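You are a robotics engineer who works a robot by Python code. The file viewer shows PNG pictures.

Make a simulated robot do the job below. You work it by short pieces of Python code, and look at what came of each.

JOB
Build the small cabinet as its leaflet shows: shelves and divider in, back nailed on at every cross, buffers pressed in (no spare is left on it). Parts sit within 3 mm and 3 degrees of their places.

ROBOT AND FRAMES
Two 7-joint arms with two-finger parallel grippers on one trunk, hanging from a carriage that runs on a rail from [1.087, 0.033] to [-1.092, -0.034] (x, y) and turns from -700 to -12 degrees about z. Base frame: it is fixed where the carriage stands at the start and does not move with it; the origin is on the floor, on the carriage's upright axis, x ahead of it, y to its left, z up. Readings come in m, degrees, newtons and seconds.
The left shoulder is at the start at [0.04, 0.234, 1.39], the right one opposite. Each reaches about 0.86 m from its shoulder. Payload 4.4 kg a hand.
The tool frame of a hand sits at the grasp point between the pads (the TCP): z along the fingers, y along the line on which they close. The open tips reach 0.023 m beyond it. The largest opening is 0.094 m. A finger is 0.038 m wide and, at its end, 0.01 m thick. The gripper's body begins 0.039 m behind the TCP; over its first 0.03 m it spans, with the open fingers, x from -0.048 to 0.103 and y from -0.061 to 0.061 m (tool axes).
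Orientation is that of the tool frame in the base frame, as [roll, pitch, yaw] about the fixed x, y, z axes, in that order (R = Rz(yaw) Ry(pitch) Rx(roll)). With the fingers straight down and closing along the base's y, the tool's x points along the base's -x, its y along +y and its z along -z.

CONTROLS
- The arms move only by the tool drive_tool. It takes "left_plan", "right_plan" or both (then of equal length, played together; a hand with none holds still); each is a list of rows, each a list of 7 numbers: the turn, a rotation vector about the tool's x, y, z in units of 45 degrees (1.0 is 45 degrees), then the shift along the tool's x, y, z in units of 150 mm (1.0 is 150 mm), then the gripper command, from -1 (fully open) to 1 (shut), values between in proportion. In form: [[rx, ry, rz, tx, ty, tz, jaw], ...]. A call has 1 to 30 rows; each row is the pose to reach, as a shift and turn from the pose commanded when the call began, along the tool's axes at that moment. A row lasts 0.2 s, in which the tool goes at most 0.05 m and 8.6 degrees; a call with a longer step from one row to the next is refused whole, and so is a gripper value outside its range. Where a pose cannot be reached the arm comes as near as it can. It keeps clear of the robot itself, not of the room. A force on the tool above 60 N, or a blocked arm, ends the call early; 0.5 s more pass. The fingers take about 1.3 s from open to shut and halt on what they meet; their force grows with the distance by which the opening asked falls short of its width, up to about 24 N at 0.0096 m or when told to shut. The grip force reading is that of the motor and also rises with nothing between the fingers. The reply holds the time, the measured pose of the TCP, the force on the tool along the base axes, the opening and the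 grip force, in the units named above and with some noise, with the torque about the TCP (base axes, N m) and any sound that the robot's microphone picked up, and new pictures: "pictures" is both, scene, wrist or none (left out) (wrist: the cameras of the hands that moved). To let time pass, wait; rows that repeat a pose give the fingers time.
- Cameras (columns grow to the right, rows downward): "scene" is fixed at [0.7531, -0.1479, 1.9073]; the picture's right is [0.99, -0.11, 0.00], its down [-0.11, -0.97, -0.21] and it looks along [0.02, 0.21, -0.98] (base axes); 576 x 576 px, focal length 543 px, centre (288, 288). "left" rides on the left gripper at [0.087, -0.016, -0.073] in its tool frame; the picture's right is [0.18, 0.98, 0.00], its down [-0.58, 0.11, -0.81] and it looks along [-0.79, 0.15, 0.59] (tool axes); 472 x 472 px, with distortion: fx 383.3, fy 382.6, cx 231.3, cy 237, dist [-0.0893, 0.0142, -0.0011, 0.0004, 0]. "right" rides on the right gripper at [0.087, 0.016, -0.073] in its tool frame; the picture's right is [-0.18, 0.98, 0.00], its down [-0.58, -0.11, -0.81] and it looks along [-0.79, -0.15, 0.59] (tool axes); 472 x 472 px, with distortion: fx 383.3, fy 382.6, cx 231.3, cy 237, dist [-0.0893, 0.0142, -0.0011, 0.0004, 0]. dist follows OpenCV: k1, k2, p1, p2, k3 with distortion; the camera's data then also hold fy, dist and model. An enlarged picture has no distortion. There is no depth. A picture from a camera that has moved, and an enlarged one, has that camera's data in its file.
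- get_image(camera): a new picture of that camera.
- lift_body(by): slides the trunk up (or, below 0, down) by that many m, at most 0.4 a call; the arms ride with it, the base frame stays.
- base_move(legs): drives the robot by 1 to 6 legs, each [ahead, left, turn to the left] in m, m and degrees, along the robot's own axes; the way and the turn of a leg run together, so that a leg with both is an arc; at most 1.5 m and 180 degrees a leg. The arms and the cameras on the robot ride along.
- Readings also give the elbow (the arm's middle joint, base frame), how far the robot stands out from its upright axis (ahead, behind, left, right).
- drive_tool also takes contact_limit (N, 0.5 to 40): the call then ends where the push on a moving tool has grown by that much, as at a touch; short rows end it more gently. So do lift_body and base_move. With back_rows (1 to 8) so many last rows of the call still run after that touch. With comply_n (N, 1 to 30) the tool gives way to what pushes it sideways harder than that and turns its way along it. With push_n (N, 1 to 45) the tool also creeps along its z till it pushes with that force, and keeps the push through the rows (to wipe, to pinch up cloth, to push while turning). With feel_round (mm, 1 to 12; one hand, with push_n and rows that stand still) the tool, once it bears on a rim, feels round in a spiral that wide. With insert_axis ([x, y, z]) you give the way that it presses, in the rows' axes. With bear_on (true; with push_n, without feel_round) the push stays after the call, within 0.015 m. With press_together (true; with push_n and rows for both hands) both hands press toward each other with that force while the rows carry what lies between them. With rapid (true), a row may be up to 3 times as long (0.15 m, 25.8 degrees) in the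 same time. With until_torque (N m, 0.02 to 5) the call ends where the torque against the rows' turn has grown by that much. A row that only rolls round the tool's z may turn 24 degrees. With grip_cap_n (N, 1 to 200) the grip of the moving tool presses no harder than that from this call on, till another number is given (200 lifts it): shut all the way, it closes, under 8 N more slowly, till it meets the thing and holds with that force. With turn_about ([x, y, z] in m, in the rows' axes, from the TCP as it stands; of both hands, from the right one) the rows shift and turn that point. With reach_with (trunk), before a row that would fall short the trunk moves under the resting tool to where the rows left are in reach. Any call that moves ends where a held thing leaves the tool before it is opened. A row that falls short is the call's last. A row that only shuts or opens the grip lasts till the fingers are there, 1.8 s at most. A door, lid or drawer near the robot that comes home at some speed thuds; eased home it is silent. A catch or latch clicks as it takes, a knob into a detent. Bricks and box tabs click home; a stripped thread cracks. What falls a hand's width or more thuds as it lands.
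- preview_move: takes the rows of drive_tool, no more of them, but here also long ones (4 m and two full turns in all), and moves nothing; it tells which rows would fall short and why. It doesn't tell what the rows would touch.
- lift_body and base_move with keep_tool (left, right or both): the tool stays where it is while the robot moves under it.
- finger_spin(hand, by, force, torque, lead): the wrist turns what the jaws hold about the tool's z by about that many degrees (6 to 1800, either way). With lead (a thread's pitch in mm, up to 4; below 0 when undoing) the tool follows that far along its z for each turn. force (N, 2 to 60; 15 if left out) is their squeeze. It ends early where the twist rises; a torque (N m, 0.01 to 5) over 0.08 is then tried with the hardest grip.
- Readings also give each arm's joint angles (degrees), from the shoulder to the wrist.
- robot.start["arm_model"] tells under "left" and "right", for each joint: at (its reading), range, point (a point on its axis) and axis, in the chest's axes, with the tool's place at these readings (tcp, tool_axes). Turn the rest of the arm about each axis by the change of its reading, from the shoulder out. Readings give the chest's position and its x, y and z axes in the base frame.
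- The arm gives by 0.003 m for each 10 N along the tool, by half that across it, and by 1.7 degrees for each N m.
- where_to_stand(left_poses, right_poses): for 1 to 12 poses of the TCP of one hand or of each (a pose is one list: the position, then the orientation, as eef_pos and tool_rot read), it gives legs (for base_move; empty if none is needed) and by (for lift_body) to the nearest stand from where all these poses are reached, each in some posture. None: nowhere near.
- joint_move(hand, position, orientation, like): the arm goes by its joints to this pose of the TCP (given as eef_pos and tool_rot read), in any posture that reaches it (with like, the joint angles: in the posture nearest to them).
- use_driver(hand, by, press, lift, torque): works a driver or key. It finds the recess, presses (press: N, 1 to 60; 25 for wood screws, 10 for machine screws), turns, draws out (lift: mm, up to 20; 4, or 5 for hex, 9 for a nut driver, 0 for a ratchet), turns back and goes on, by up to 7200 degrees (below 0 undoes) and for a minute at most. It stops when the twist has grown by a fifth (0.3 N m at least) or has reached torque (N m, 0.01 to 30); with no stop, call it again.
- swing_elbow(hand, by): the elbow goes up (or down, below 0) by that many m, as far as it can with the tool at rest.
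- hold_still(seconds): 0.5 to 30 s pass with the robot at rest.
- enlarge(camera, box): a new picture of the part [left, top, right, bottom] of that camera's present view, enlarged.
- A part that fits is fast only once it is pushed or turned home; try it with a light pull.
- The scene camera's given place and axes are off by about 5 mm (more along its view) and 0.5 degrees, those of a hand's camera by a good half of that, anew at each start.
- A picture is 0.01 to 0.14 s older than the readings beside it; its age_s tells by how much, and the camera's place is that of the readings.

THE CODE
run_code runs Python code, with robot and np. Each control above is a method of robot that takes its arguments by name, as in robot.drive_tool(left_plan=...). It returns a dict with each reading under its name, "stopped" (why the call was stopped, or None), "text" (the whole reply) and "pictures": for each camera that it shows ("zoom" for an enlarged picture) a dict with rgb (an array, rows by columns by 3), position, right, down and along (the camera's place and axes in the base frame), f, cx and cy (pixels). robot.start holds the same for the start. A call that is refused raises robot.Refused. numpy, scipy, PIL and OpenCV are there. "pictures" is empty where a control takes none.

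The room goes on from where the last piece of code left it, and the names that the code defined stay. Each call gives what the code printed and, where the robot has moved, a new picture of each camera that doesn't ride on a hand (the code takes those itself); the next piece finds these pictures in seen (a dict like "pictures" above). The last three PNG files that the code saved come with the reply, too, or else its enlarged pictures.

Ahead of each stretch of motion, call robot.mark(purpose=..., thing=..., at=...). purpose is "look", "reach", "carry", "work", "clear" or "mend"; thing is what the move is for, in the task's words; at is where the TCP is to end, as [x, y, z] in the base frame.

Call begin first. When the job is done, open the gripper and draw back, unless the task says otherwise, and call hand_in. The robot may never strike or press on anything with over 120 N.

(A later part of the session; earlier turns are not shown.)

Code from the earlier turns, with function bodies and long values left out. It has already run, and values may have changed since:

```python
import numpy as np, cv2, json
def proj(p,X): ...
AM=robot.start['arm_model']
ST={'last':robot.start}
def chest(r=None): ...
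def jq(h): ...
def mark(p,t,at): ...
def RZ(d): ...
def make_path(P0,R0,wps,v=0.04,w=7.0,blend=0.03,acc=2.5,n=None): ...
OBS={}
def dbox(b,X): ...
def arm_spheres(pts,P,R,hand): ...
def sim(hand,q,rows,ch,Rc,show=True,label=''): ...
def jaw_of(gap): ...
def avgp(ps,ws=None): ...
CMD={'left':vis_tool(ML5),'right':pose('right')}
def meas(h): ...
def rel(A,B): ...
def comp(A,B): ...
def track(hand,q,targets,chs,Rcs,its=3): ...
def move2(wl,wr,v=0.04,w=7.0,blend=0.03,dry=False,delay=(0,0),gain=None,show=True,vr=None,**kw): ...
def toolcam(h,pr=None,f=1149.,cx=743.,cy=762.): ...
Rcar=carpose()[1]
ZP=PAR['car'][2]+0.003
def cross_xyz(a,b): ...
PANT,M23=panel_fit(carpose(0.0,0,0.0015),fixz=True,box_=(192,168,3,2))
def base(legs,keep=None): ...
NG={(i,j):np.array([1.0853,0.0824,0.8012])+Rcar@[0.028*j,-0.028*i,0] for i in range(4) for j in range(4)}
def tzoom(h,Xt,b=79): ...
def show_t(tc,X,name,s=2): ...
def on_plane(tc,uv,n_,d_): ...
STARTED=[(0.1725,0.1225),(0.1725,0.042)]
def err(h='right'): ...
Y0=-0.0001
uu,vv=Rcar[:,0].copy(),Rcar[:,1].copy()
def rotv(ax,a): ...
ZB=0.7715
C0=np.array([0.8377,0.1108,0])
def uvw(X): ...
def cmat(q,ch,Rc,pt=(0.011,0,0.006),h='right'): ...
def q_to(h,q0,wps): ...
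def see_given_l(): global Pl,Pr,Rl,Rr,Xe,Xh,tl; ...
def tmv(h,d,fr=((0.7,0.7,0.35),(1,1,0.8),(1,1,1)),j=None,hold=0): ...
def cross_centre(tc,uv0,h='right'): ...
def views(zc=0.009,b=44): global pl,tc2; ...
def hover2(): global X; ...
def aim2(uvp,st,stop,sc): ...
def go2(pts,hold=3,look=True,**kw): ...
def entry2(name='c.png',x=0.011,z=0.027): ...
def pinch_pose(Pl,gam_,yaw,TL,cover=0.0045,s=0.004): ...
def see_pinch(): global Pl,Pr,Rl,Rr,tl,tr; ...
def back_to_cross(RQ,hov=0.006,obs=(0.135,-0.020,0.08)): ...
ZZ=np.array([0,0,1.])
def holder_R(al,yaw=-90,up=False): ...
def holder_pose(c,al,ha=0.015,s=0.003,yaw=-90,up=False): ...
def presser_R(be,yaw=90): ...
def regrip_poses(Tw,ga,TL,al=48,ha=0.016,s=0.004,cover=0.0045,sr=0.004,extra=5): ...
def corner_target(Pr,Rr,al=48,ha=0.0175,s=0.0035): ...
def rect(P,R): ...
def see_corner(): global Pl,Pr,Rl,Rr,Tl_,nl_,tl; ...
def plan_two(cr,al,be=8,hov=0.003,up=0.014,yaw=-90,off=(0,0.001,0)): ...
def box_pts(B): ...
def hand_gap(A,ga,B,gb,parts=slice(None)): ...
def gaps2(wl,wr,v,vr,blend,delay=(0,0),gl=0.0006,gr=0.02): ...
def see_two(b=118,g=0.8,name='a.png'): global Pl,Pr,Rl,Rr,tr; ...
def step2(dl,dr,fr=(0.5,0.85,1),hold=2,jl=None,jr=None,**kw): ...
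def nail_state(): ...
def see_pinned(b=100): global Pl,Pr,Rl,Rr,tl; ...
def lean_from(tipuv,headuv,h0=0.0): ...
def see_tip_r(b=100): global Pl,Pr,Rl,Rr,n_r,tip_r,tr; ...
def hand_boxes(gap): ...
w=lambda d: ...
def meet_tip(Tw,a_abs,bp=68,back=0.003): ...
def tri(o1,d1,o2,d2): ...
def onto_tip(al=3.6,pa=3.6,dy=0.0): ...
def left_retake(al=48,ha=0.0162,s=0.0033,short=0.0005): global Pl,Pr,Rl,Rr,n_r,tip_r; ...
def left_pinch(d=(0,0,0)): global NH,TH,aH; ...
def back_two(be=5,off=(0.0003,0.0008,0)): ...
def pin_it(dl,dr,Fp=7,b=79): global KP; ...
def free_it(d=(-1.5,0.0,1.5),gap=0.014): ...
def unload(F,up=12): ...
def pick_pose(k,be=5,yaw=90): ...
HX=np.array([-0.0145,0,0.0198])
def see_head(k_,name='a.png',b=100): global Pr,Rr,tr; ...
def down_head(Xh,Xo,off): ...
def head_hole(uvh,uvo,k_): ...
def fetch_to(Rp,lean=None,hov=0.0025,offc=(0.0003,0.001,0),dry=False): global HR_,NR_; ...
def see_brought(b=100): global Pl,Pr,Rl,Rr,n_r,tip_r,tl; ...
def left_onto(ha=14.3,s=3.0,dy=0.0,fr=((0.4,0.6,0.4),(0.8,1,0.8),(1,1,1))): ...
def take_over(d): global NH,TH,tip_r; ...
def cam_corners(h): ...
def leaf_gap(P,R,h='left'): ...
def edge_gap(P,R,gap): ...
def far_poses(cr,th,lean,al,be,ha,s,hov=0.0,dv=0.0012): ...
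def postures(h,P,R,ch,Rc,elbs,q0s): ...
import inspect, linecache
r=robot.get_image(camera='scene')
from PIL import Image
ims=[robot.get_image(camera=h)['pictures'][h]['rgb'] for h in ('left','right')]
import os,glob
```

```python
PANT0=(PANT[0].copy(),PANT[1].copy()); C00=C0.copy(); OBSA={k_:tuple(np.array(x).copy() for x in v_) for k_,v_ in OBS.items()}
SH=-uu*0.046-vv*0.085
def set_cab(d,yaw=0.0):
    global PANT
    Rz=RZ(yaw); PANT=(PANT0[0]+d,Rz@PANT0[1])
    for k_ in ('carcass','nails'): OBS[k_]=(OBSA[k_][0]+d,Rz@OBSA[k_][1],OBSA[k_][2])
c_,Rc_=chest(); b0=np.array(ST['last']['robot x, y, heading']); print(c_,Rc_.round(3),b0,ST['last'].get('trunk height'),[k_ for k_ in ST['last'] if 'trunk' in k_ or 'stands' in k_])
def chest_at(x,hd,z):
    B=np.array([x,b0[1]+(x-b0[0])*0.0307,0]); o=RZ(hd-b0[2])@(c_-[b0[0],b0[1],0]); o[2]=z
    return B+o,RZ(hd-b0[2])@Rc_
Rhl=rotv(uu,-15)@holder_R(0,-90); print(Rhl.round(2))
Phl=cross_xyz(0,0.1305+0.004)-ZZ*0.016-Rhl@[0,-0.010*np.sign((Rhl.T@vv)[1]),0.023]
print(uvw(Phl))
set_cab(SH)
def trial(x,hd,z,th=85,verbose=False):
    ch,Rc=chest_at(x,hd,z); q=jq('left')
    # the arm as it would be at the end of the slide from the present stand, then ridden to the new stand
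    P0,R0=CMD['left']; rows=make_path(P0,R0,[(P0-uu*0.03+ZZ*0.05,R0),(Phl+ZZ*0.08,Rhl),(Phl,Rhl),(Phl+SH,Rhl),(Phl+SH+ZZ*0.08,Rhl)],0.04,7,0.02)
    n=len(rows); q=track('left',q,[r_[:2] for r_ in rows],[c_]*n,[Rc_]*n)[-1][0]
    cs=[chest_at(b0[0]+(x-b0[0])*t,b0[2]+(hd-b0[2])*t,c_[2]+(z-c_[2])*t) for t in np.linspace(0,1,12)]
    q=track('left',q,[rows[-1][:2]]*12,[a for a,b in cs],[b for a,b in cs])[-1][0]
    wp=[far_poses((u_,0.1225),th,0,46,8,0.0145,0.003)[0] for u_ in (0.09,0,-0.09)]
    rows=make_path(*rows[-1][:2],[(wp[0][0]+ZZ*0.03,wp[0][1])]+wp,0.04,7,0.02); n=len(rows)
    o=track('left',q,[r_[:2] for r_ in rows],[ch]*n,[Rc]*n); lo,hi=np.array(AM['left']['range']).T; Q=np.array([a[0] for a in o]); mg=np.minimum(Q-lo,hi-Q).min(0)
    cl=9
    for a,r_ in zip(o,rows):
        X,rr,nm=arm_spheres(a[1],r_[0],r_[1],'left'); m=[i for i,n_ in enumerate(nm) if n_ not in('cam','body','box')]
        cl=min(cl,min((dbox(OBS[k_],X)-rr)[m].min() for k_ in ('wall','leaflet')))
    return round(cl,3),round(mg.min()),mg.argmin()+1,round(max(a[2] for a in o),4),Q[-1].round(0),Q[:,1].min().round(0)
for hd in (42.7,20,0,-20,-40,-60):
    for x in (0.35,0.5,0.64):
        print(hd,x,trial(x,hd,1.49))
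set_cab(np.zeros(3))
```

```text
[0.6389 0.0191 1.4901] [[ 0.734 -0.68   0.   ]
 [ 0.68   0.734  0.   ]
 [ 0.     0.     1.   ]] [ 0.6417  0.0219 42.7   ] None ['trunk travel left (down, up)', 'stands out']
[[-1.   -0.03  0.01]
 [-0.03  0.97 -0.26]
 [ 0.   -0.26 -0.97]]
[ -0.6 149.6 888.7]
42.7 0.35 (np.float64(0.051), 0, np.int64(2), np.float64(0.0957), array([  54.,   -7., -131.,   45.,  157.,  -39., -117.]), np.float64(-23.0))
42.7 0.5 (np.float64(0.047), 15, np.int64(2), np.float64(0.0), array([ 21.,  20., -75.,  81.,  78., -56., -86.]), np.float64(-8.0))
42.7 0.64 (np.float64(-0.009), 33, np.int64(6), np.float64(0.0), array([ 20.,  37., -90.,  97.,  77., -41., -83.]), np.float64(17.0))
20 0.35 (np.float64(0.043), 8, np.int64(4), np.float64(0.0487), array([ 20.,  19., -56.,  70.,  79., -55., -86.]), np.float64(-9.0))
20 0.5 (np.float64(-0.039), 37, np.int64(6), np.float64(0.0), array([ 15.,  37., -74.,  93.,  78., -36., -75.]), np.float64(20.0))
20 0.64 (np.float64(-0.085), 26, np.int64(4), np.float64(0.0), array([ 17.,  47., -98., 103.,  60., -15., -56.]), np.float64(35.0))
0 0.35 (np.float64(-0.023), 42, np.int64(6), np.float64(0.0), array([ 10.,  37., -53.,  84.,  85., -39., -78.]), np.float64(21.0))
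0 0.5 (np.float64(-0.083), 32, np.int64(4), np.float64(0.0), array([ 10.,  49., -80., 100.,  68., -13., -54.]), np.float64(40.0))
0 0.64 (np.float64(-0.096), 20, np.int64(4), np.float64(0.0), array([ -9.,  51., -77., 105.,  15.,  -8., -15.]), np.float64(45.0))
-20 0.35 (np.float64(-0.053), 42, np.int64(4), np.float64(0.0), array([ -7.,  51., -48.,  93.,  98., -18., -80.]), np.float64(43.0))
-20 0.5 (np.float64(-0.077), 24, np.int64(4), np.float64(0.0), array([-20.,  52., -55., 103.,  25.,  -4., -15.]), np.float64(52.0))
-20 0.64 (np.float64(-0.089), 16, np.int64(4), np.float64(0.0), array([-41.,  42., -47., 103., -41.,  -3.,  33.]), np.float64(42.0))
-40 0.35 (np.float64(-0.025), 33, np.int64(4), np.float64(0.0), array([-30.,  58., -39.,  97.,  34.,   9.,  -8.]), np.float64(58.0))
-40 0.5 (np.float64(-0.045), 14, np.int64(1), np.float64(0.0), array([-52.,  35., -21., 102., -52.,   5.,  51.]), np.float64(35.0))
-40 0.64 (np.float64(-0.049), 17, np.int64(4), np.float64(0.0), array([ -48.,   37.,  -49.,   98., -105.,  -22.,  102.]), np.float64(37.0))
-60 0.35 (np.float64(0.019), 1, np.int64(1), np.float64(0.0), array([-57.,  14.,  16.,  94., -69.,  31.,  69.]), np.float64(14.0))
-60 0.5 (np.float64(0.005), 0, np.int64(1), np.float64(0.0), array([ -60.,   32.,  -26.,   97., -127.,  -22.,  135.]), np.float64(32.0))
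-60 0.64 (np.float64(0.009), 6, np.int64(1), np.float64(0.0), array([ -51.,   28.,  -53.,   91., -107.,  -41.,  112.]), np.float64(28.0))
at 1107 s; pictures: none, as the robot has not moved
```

```python
set_cab(SH)
Rhr=rotv(vv,10)@presser_R(0,90); print(Rhr.round(2))
Phr=PANT0[0]+PANT0[1]@[0.1805+0.004,0,0.0015]-ZZ*0.016-Rhr@[-0.019,0,0.023]
def trial_r(x,hd,z,th=85):
    ch,Rc=chest_at(x,hd,z); q=jq('right'); P0,R0=CMD['right']
    rows=make_path(P0,R0,[(P0+ZZ*0.03,R0),(Phr+ZZ*0.08,Rhr),(Phr,Rhr),(Phr+SH,Rhr),(Phr+SH+ZZ*0.08,Rhr)],0.04,7,0.02)
    n=len(rows); q=track('right',q,[r_[:2] for r_ in rows],[c_]*n,[Rc_]*n)[-1][0]
    cs=[chest_at(b0[0]+(x-b0[0])*t,b0[2]+(hd-b0[2])*t,c_[2]+(z-c_[2])*t) for t in np.linspace(0,1,12)]
    q=track('right',q,[rows[-1][:2]]*12,[a for a,b in cs],[b for a,b in cs])[-1][0]; last=rows[-1][:2]; out=[]; emax=0; mgs=99
    lo,hi=np.array(AM['right']['range']).T
    for k_,u_ in (((3,1),0.09),((1,3),0.0),((1,0),-0.09)):
        pk=pick_pose(k_,8,90-th+(0 if k_!=(1,0) else 20)); pp=far_poses((u_,0.1225),th,0,46,8,0.0145,0.003)[1]
        rows=make_path(*last,[(pk[0]+ZZ*0.12,pk[1]),pk,(pk[0]+ZZ*0.15,pk[1]),(pp[0]+ZZ*0.04,pp[1]),pp],0.04,7,0.02); n=len(rows)
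        o=track('right',q,[r_[:2] for r_ in rows],[ch]*n,[Rc]*n); q=o[-1][0]; last=pp; Q=np.array([a[0] for a in o])
        emax=max(emax,max(a[2] for a in o)); mgs=min(mgs,np.minimum(Q-lo,hi-Q).min())
        Cr=Rcar.T@cmat(q,ch,Rc,pt=(-0.015,0,0.023))@Rcar; out.append(Cr[:,2].round(2).tolist())
    return round(emax,4),round(mgs),Q[:,3].min().round(0),q.round(0).tolist(),out
for z in (1.49,1.44):
  for hd in (35,42.7,52,62):
    for x in (0.52,0.58,0.64):
        print(z,hd,x,'L',[float(a) if np.ndim(a)==0 else a.tolist() for a in trial(x,hd,z)],'R',trial_r(x,hd,z))
set_cab(np.zeros(3))
```

```text
[[ 0.98  0.03 -0.17]
 [ 0.03 -1.   -0.01]
 [-0.17  0.   -0.98]]
1.49 35 0.52 L [0.007, 29.0, 2.0, 0.0, [19.0, 28.0, -77.0, 88.0, 78.0, -48.0, -82.0], 6.0] R (np.float64(0.0196), 1, np.float64(46.0), [50.0, 15.0, -125.0, 106.0, 29.0, -63.0, 57.0], [[0.05, 0.21, 0.4], [0.0, 0.19, 0.39], [-0.03, 0.18, 0.39]])
1.49 35 0.58 L [-0.019, 34.0, 6.0, 0.0, [19.0, 35.0, -84.0, 95.0, 77.0, -41.0, -79.0], 16.0] R (np.float64(0.0), 0, np.float64(62.0), [45.0, 10.0, -124.0, 106.0, 25.0, -69.0, 60.0], [[0.03, 0.21, 0.41], [-0.02, 0.19, 0.39], [-0.06, 0.17, 0.39]])
1.49 35 0.64 L [-0.041, 32.0, 4.0, 0.0, [19.0, 41.0, -92.0, 100.0, 75.0, -33.0, -77.0], 23.0] R (np.float64(0.0), 13, np.float64(73.0), [33.0, 8.0, -117.0, 104.0, 19.0, -77.0, 56.0], [[0.0, 0.21, 0.41], [-0.04, 0.19, 0.4], [-0.08, 0.18, 0.4]])
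1.49 42.7 0.52 L [0.038, 20.0, 2.0, 0.0, [21.0, 22.0, -77.0, 84.0, 78.0, -54.0, -85.0], -3.0] R (np.float64(0.0001), 0, np.float64(55.0), [47.0, 21.0, -122.0, 109.0, 25.0, -65.0, 61.0], [[0.04, 0.21, 0.4], [-0.0, 0.19, 0.38], [-0.04, 0.18, 0.39]])
1.49 42.7 0.58 L [0.012, 31.0, 2.0, 0.0, [20.0, 30.0, -83.0, 91.0, 77.0, -48.0, -83.0], 8.0] R (np.float64(0.0), 0, np.float64(68.0), [41.0, 16.0, -120.0, 108.0, 21.0, -72.0, 63.0], [[0.02, 0.21, 0.4], [-0.03, 0.19, 0.39], [-0.06, 0.17, 0.39]])
1.49 42.7 0.64 L [-0.009, 33.0, 6.0, 0.0, [20.0, 37.0, -90.0, 97.0, 77.0, -41.0, -83.0], 17.0] R (np.float64(0.0), 14, np.float64(78.0), [30.0, 12.0, -113.0, 105.0, 16.0, -79.0, 59.0], [[-0.0, 0.21, 0.4], [-0.04, 0.19, 0.4], [-0.08, 0.17, 0.4]])
1.49 52 0.52 L [0.05, 7.0, 2.0, 0.0, [23.0, 15.0, -78.0, 78.0, 77.0, -60.0, -90.0], -16.0] R (np.float64(0.0), 1, np.float64(63.0), [42.0, 28.0, -117.0, 112.0, 20.0, -68.0, 65.0], [[0.02, 0.2, 0.39], [-0.02, 0.18, 0.38], [-0.05, 0.17, 0.38]])
1.49 52 0.58 L [0.05, 22.0, 2.0, 0.0, [22.0, 24.0, -83.0, 87.0, 78.0, -55.0, -88.0], -1.0] R (np.float64(0.0), 5, np.float64(74.0), [36.0, 21.0, -115.0, 110.0, 17.0, -74.0, 67.0], [[0.0, 0.2, 0.39], [-0.03, 0.18, 0.38], [-0.07, 0.17, 0.39]])
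1.49 52 0.64 L [0.031, 31.0, 6.0, 0.0, [22.0, 31.0, -89.0, 94.0, 78.0, -50.0, -88.0], 9.0] R (np.float64(0.0), 15, np.float64(83.0), [27.0, 16.0, -110.0, 107.0, 13.0, -80.0, 64.0], [[-0.02, 0.2, 0.39], [-0.05, 0.18, 0.39], [-0.09, 0.17, 0.4]])
1.49 62 0.52 L [0.035, 2.0, 2.0, 0.041, [38.0, 8.0, -103.0, 71.0, 95.0, -51.0, -94.0], -21.0] R (np.float64(0.0006), 1, np.float64(68.0), [34.0, 35.0, -110.0, 115.0, 14.0, -70.0, 69.0], [[0.01, 0.18, 0.38], [-0.03, 0.16, 0.37], [-0.05, 0.16, 0.38]])
1.49 62 0.58 L [0.05, 11.0, 2.0, 0.0, [24.0, 17.0, -85.0, 81.0, 78.0, -63.0, -93.0], -12.0] R (np.float64(0.0003), 3, np.float64(79.0), [35.0, 25.0, -115.0, 113.0, 14.0, -75.0, 77.0], [[-0.01, 0.18, 0.38], [-0.04, 0.16, 0.37], [-0.07, 0.15, 0.38]])
1.49 62 0.64 L [0.05, 23.0, 2.0, 0.0, [24.0, 25.0, -89.0, 89.0, 78.0, -58.0, -93.0], -0.0] R (np.float64(0.0), 16, np.float64(87.0), [24.0, 19.0, -107.0, 109.0, 10.0, -81.0, 71.0], [[-0.03, 0.18, 0.38], [-0.06, 0.17, 0.38], [-0.09, 0.15, 0.39]])
1.44 35 0.52 L [-0.013, 27.0, 6.0, 0.0, [20.0, 32.0, -76.0, 98.0, 74.0, -51.0, -72.0], 11.0] R (np.float64(0.0), 0, np.float64(62.0), [57.0, 14.0, -127.0, 115.0, 32.0, -66.0, 62.0], [[0.05, 0.2, 0.41], [0.0, 0.18, 0.39], [-0.03, 0.17, 0.39]])
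1.44 35 0.58 L [-0.036, 27.0, 6.0, 0.0, [19.0, 38.0, -82.0, 105.0, 71.0, -44.0, -70.0], 19.0] R (np.float64(0.0), 2, np.float64(75.0), [50.0, 10.0, -125.0, 114.0, 28.0, -74.0, 64.0], [[0.03, 0.2, 0.41], [-0.02, 0.18, 0.4], [-0.05, 0.16, 0.39]])
1.44 35 0.64 L [-0.056, 24.0, 4.0, 0.0, [19.0, 45.0, -89.0, 110.0, 68.0, -37.0, -68.0], 27.0] R (np.float64(0.0), 14, np.float64(85.0), [39.0, 7.0, -119.0, 113.0, 23.0, -83.0, 61.0], [[0.0, 0.2, 0.41], [-0.03, 0.18, 0.4], [-0.07, 0.16, 0.4]])
1.44 42.7 0.52 L [0.018, 25.0, 2.0, 0.0, [23.0, 26.0, -77.0, 94.0, 75.0, -57.0, -77.0], 2.0] R (np.float64(0.0), 1, np.float64(69.0), [53.0, 21.0, -123.0, 117.0, 28.0, -70.0, 65.0], [[0.04, 0.2, 0.41], [-0.0, 0.17, 0.39], [-0.03, 0.17, 0.39]])
1.44 42.7 0.58 L [-0.005, 26.0, 6.0, 0.0, [21.0, 33.0, -82.0, 102.0, 73.0, -51.0, -75.0], 12.0] R (np.float64(0.0), 2, np.float64(80.0), [46.0, 15.0, -121.0, 117.0, 25.0, -77.0, 67.0], [[0.02, 0.2, 0.4], [-0.02, 0.18, 0.39], [-0.05, 0.16, 0.39]])
1.44 42.7 0.64 L [-0.025, 26.0, 6.0, 0.0, [21.0, 40.0, -88.0, 108.0, 71.0, -45.0, -74.0], 20.0] R (np.float64(0.0), 13, np.float64(90.0), [37.0, 10.0, -117.0, 114.0, 21.0, -85.0, 65.0], [[-0.0, 0.19, 0.4], [-0.04, 0.17, 0.4], [-0.07, 0.16, 0.4]])
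1.44 52 0.52 L [0.05, 15.0, 2.0, 0.0, [25.0, 19.0, -78.0, 89.0, 75.0, -63.0, -81.0], -8.0] R (np.float64(0.0), 0, np.float64(76.0), [48.0, 28.0, -120.0, 121.0, 23.0, -73.0, 69.0], [[0.02, 0.19, 0.39], [-0.01, 0.17, 0.38], [-0.04, 0.16, 0.38]])
1.44 52 0.58 L [0.034, 24.0, 6.0, 0.0, [24.0, 27.0, -83.0, 97.0, 75.0, -59.0, -80.0], 3.0] R (np.float64(0.0), 0, np.float64(86.0), [43.0, 20.0, -119.0, 119.0, 21.0, -79.0, 73.0], [[0.0, 0.19, 0.39], [-0.03, 0.17, 0.38], [-0.06, 0.15, 0.39]])
1.44 52 0.64 L [0.013, 24.0, 6.0, 0.0, [23.0, 35.0, -87.0, 104.0, 74.0, -53.0, -79.0], 12.0] R (np.float64(0.0), 13, np.float64(94.0), [35.0, 14.0, -115.0, 116.0, 18.0, -86.0, 72.0], [[-0.02, 0.18, 0.39], [-0.05, 0.16, 0.39], [-0.08, 0.15, 0.39]])
1.44 62 0.52 L [0.05, 2.0, 2.0, 0.0, [26.0, 11.0, -80.0, 83.0, 76.0, -69.0, -87.0], -21.0] R (np.float64(0.0), 0, np.float64(81.0), [45.0, 33.0, -120.0, 124.0, 18.0, -74.0, 78.0], [[0.0, 0.17, 0.38], [-0.03, 0.15, 0.37], [-0.05, 0.15, 0.38]])
1.44 62 0.58 L [0.05, 16.0, 2.0, 0.0, [26.0, 20.0, -84.0, 92.0, 76.0, -66.0, -85.0], -7.0] R (np.float64(0.0), 1, np.float64(90.0), [41.0, 25.0, -118.0, 122.0, 17.0, -81.0, 81.0], [[-0.02, 0.16, 0.38], [-0.04, 0.15, 0.37], [-0.06, 0.14, 0.38]])
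1.44 62 0.64 L [0.044, 23.0, 6.0, 0.0, [26.0, 28.0, -88.0, 100.0, 76.0, -62.0, -85.0], 4.0] R (np.float64(0.0), 3, np.float64(98.0), [36.0, 16.0, -117.0, 118.0, 17.0, -86.0, 84.0], [[-0.03, 0.16, 0.38], [-0.06, 0.15, 0.38], [-0.08, 0.13, 0.39]])
at 1107 s; pictures: none, as the robot has not moved
```

```python
Rhl=rotv(uu,-20)@holder_R(0,-90)
Phl=cross_xyz(0,0.1305+0.006)-ZZ*0.022-Rhl@[0,-0.010,0.023]
Phr=cross_xyz(0.1805+0.006,0)-ZZ*0.020-Rhr@[-0.019,0,0.023]
print('leaf',np.round(leaf_gap(Phl,Rhl),3),np.round(leaf_gap(Phl+ZZ*0.05,Rhl),3))
Pl,Rl=CMD['left']; Pr,Rr=CMD['right']
wl=[(Pl-uu*0.018+ZZ*0.012,Rl),(Pl-uu*0.035+ZZ*0.075,holder_R(36))]
wr=[(Pr+uu*0.015+ZZ*0.02,Rr),(Pr+uu*0.12+ZZ*0.03-vv*0.05,Rr)]
print(gaps2(wl,wr,0.035,0.04,0.015,gl=0.014,gr=0.0).round(1))
move2(wl,wr,v=0.035,vr=0.04,blend=0.015,dry=True)
# after the turn
T0=(np.array([b0[0],b0[1],0]),RZ(b0[2])); T1=(T0[0],RZ(60)); ch,Rc=chest_at(b0[0],60,1.49)
for h,w_,Pe,Re in (('left',wl,Phl,Rhl),('right',wr,Phr,Rhr)):
    rows=make_path(*CMD[h],w_); q=track(h,jq(h),[x[:2] for x in rows],[c_]*len(rows),[Rc_]*len(rows))[-1][0]
    A=comp(T1,rel(T0,w_[-1])); print(h,uvw(w_[-1][0]),uvw(A[0]))
    rows=make_path(*A,[(Pe+ZZ*0.075,Re),(Pe,Re)],0.04,7,0.02); q=sim(h,q,rows,ch,Rc,label=h)
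    rows=make_path(Pe,Re,[(Pe+SH,Re)]); set_cab(SH*2); q=sim(h,q,rows,ch,Rc,label=h); set_cab(np.zeros(3))
    print((Rcar.T@cmat(q,ch,Rc,pt=(0,0,0.023),h=h)@Rcar).round(2))
```

```text
leaf [0.07  0.011 0.034] [0.095 0.036 0.059]
[ 20.5  39.8  67.2  92.4 118.4 134.8 140.4]
sim left 7 rows q [-28.  45. -67. 123. -40. -46.  51.] elb [0.252 0.315 1.233] err 0.0 0.0 margin 21.0 j 4 {}
sim right 7 rows q [  54.   18. -127.  115.   36.  -66.  -19.] elb [ 1.098 -0.     1.261] err 0.0 0.0 margin 20.0 j 3 {}
arm to arm 0.028
every row is in reach
left [-242.9   40.8  975.7] [-277.6   22.1  975.7]
left 13 rows q [ 24.   6. -71.  70.  46. -74.  -2.] elb [0.525 0.314 1.15 ] err 0.0 0.0 margin 20.0 j 4 {'leaflet': (0.023, 'body'), 'carcass': (0.047, 'body'), 'nails': (0.023, 'body')}
left 5 rows q [ 16.  10. -75.  83.  38. -74.   8.] elb [0.479 0.281 1.132] err 0.0 0.0 margin 30.0 j 2 {'leaflet': (0.029, 'body')}
[[ 0.95  0.    0.17]
 [ 0.    0.96 -0.09]
 [ 0.17 -0.09  0.42]]
right [-34.8  -6.8 966.7] [-64.8  38.5 966.7]
right 12 rows q [  62.   44. -138.   94.   54.  -24.  -45.] elb [1.193 0.023 1.333] err 0.0 0.0 margin 8.0 j 3 {'carcass': (0.042, 'body'), 'nails': (0.019, 'body')}
right 5 rows q [  49.   52. -130.  103.   31.  -31.  -32.] elb [ 1.195 -0.053  1.314] err 0.0 0.0 margin 10.0 j 3 {}
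[[ 0.92 -0.06 -0.02]
 [-0.06  0.94  0.08]
 [-0.02  0.08  0.32]]
at 1107 s; pictures: scene
```

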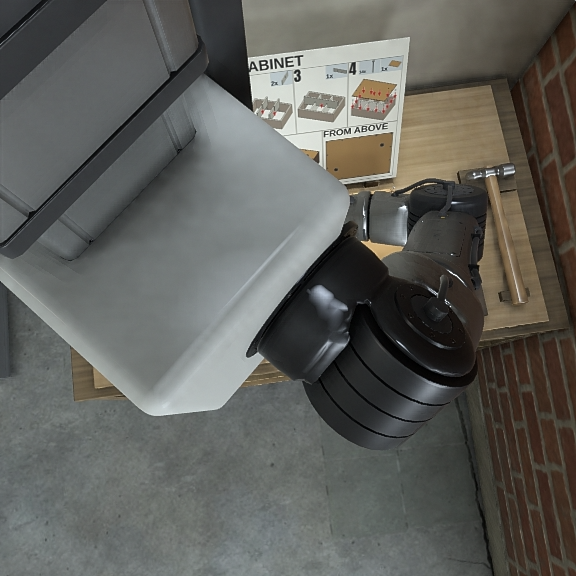

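```python
mark('clear','nail',wl[-1][0])
r=move2(wl,wr,v=0.035,vr=0.04,blend=0.015,show=False,pictures='none'); print(r['stopped'])
mark('reach','cabinet',Phl)
r=base([[0,0,17.3]])
ims=[robot.get_image(camera=h)['pictures'][h]['rgb'] for h in ('left','right')]
Image.fromarray(np.hstack(ims)).resize((1416,708)).save('a.png')
```

```text
None
t=1110.4 stopped=None base=[0.6379, 0.0179, 60.5] chest_z=1.4898
 left: p=[0.5548, 0.1252, 0.9757] rot=[-179.9, 35.9, -160.6] F=[0.2, 0.1, 0.7] T=[-0.03, 0.0, -0.02] gap=0.0146 grip=0.1 q=[-27.0, 45.8, -68.2, 123.1, -40.1, -46.3, 52.3] elb=[0.1817, 0.1887, 1.2342]
 right: p=[0.7702, 0.1502, 0.9681] rot=[179.8, 4.9, 20.0] F=[0.3, -0.4, -0.4] T=[0.0, -0.02, 0.0] gap=0.0 grip=18.2 q=[54.3, 17.7, -127.6, 115.5, 36.5, -65.9, -19.8] elb=[1.0796, 0.1416, 1.2635]
 extra: {'stops so far': '1, the hardest at 90 N'}
  vs cmd: tcp [ 0.5  5.9 -0.3] [-0.07  0.07 -0.25] cam [1.5 4.7 0.9] [-0.14 -0.03 -0.21] fk [ 1.2  4.6 -0.4] [-0.15  0.05 -0.25]
  vs cmd: tcp [3.5 5.5 1.2] [-0.14 -0.13  0.31] cam [2.9 5.  0. ] [-0.13  0.01  0.24] fk [3.  5.7 0.3] [-0.09 -0.15  0.4 ]
at 1110 s; pictures: scene, a.png
```

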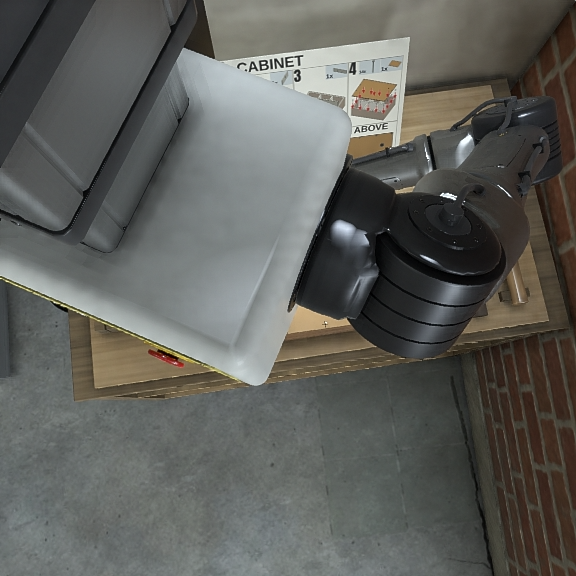

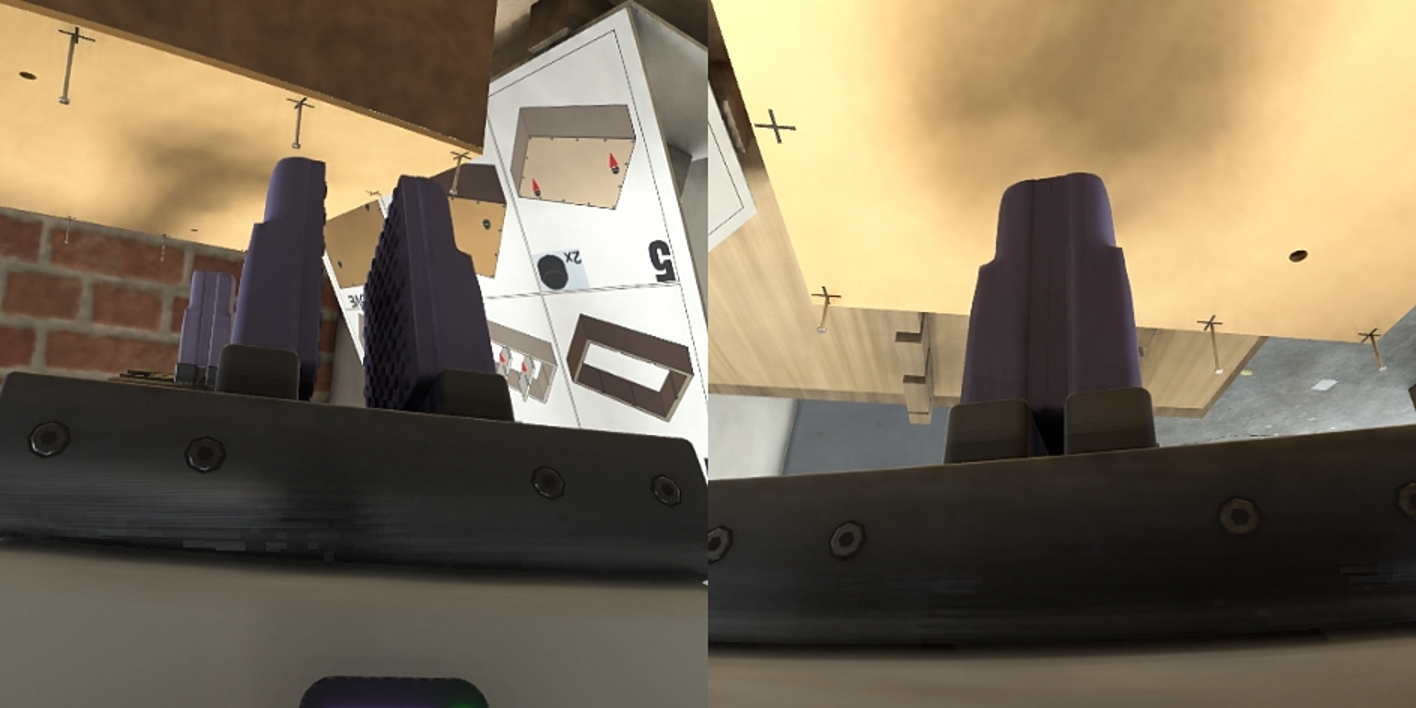

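```python
for h in CMD: CMD[h]=avgp(list(meas(h))); print(h,(err(h)*1000).round(1))
def where_cross(h,c_ab,name='a.png',b=79):
    P,R=avgp(list(meas(h))); X=cross_xyz(*c_ab); Xt=R.T@(X-P); tc=tzoom(h,Xt,b)
    uv,sc=cross_centre(tc,proj(tc,Xt)[0],h); Y=on_plane(tc,uv,R[2],ZP-P[2]); show_t(tc,[Xt,Y],name)
    W=P+R@Y; print(h,c_ab,'seen - model',(Rcar.T@(W-X)*1000).round(1),'score',round(sc,2)); return W
W=where_cross('right',(-0.09,0.1225))
```

```text
left [0. 0. 0.]
right [0. 0. 0.]
right (-0.09, 0.1225) seen - model [ 0.5  0.8 -0. ] score 0.85
at 1110 s; pictures: a.png
```

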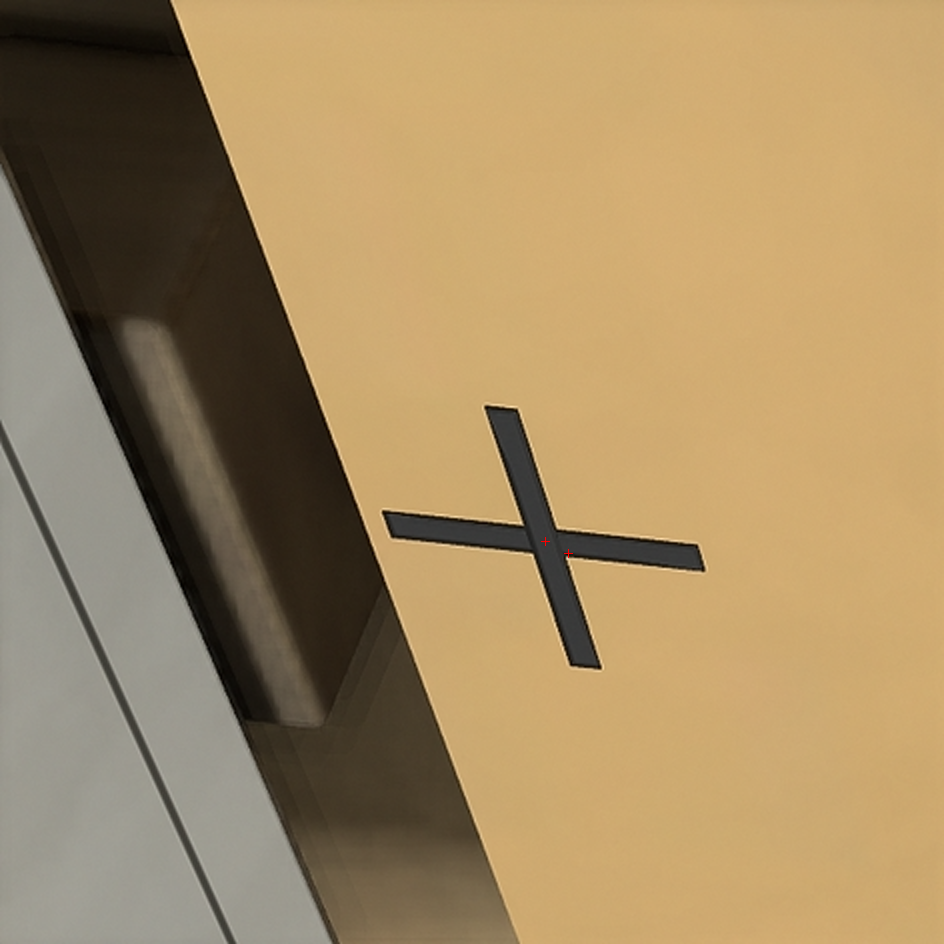

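```python
Rhl=rotv(uu,-18)@holder_R(0,-90)
Phl=cross_xyz(0,0.1305+0.007)-ZZ*0.021-Rhl@[0,-0.010,0.023]
Phr=cross_xyz(0.1805+0.006,0)-ZZ*0.020-Rhr@[-0.019,0,0.023]
print('leaf',np.round(leaf_gap(Phl,Rhl),3))
wl=[(np.r_[Phl[:2],0.975],Rhl,1.0),(Phl+ZZ*0.03+vv*0.003,Rhl),(Phl,Rhl)]
wr=[(np.r_[Phr[:2]+[0.008,0],0.972],Rhr,jaw_of(0.06)),(Phr+ZZ*0.03+uu*0.004,Rhr),(Phr,Rhr)]
print(gaps2(wl,wr,0.04,0.04,0.02,gl=0.014,gr=0.06).round(0))
for h,w_ in (('left',wl),('right',wr)):
    rows=make_path(*CMD[h],w_,0.04,7,0.02); print(h,[uvw(x[0]+x[1]@[0,0,0.023]).round(0).tolist() for x in rows])
mark('reach','cabinet',Phl)
r=move2(wl+[wl[-1]],wr+[wr[-1]],v=0.04,blend=0.02,gain=0,pictures='none')
ims=[robot.get_image(camera=h)['pictures'][h]['rgb'] for h in ('left','right')]
Image.fromarray(np.hstack(ims)).resize((1416,708)).save('a.png')
```

```text
leaf [0.073 0.013 0.04 ]
[143. 146. 149. 152. 158. 166. 175. 185. 180. 170. 166. 164. 163.]
left [[-262.0, 30.0, 957.0], [-242.0, 38.0, 956.0], [-209.0, 53.0, 956.0], [-176.0, 67.0, 955.0], [-143.0, 82.0, 954.0], [-110.0, 97.0, 953.0], [-78.0, 111.0, 953.0], [-45.0, 126.0, 953.0], [-13.0, 141.0, 952.0], [-1.0, 148.0, 929.0], [-1.0, 149.0, 891.0], [-1.0, 147.0, 869.0], [-1.0, 146.0, 861.0]]
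right [[-61.0, 40.0, 945.0], [-38.0, 36.0, 945.0], [0.0, 30.0, 946.0], [39.0, 25.0, 946.0], [77.0, 19.0, 947.0], [115.0, 14.0, 948.0], [154.0, 8.0, 948.0], [192.0, 2.0, 949.0], [211.0, -1.0, 931.0], [208.0, -0.0, 893.0], [206.0, -0.0, 870.0], [205.0, -0.0, 862.0]]
sim left 13 rows q [ 23.   6. -71.  71.  43. -75.  -1.] elb [0.523 0.31  1.148] err 0.0 0.0 margin 19.0 j 4 {'leaflet': (0.026, 'body'), 'carcass': (0.048, 'body'), 'nails': (0.023, 'body')}
sim right 13 rows q [  61.   44. -138.   94.   53.  -24.  -44.] elb [1.193 0.023 1.334] err 0.0 0.0 margin 7.0 j 3 {'carcass': (0.042, 'body'), 'nails': (0.019, 'body')}
arm to arm 0.155
t=1113.4 stopped=None base=[0.6379, 0.0179, 60.6] chest_z=1.4897
 left: p=[0.8315, 0.2658, 0.88] rot=[-161.8, 0.1, -178.4] F=[-0.4, -0.8, -0.4] T=[0.03, 0.01, 0.02] gap=0.0 grip=16.5 q=[22.7, 5.6, -70.0, 70.4, 43.0, -74.8, -2.4] elb=[0.5247, 0.307, 1.1488]
 right: p=[1.0469, 0.1152, 0.8858] rot=[-179.9, 10.1, 1.7] F=[-0.5, -0.3, -0.1] T=[-0.04, 0.03, 0.0] gap=0.0596 grip=0.1 q=[52.3, 50.0, -122.6, 94.2, 56.0, -31.2, -56.0] elb=[1.1955, -0.0222, 1.3192]
 extra: {"left joints allow a turn about the tool's z of": [190.0, -160.0], "right joints allow a turn about the tool's z of": [320.0, -140.0], 'stops so far': '1, the hardest at 90 N'}
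  vs cmd: tcp [-0.7  1.5 -2.9] [-0.2  -0.11 -0.23] cam [ 1.  1. -1.] [-0.24 -0.02 -0.1 ] fk [-0.5  0.4 -2.6] [-0.26  0.09 -0.24]
  vs cmd: tcp [ 0.7 -1.8  1.3] [ 0.1   0.1  -0.14] cam [ 0.4 -0.9  1.7] [ 0.03  0.23 -0.09] fk [ 0.9 -0.7  1.7] [0.2  0.09 0.01]
at 1113 s; pictures: scene, a.png
```

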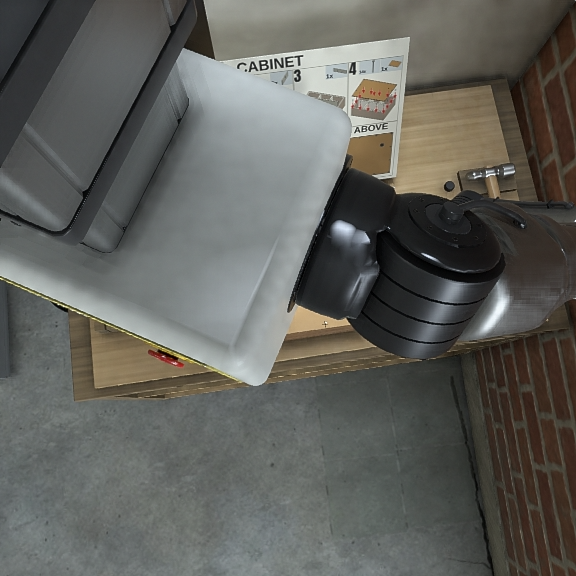

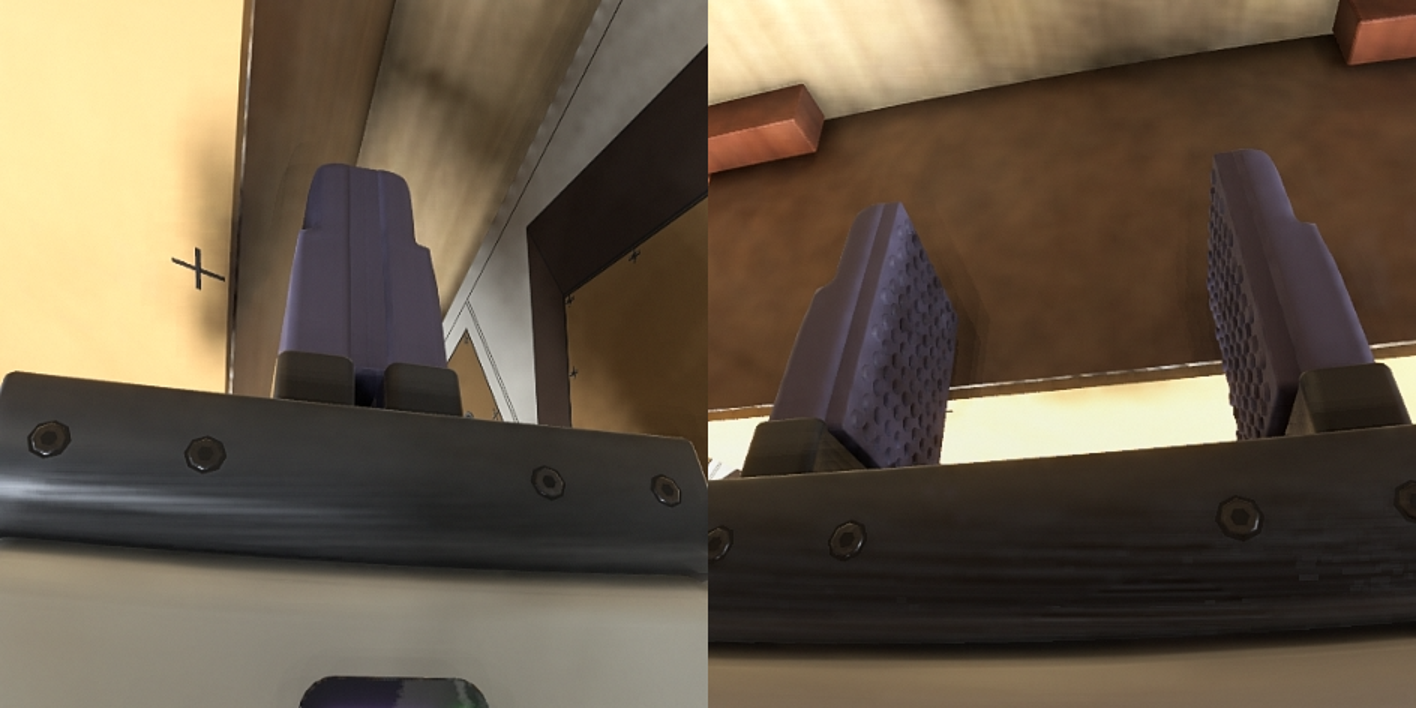

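```python
P,R=avgp(list(meas('right'))); tc=toolcam('right',f=383.,cx=231.3,cy=237.)
for uv in ((822-708,118),(803-708,85),(815-708,152),(1335-708,33),(1348-708,64)):
    for z in (ZB,ZB+0.012):
        X=P+R@on_plane(tc,(uv[0]/1.5,uv[1]/1.5),R[2],z-P[2]); print(uv,z,uvw(X))
a=robot.enlarge(camera='scene',box=[230,270,400,400])['pictures']['zoom']['rgb']
Image.fromarray(a).resize((1000,int(1000*a.shape[0]/a.shape[1]))).save('b.png')
s0=robot.start['pictures']['scene']['rgb']; Image.fromarray(s0).crop((200,130,576,400)).resize((1316,945),Image.BICUBIC).save('c.png')
```

```text
(114, 118) 0.7715 [176.7  87.7 771.5]
(114, 118) 0.7835 [185.9  80.3 783.5]
(95, 85) 0.7715 [190.3  86.6 771.5]
(95, 85) 0.7835 [198.5  79.3 783.5]
(107, 152) 0.7715 [162.9  98.7 771.5]
(107, 152) 0.7835 [173.1  90.5 783.5]
(627, 33) 0.7715 [174.1 -84.9 771.5]
(627, 33) 0.7835 [183.5 -80.  783.5]
(640, 64) 0.7715 [161.6 -92.  771.5]
(640, 64) 0.7835 [171.9 -86.5 783.5]
at 1113 s; pictures: b.png, c.png
```

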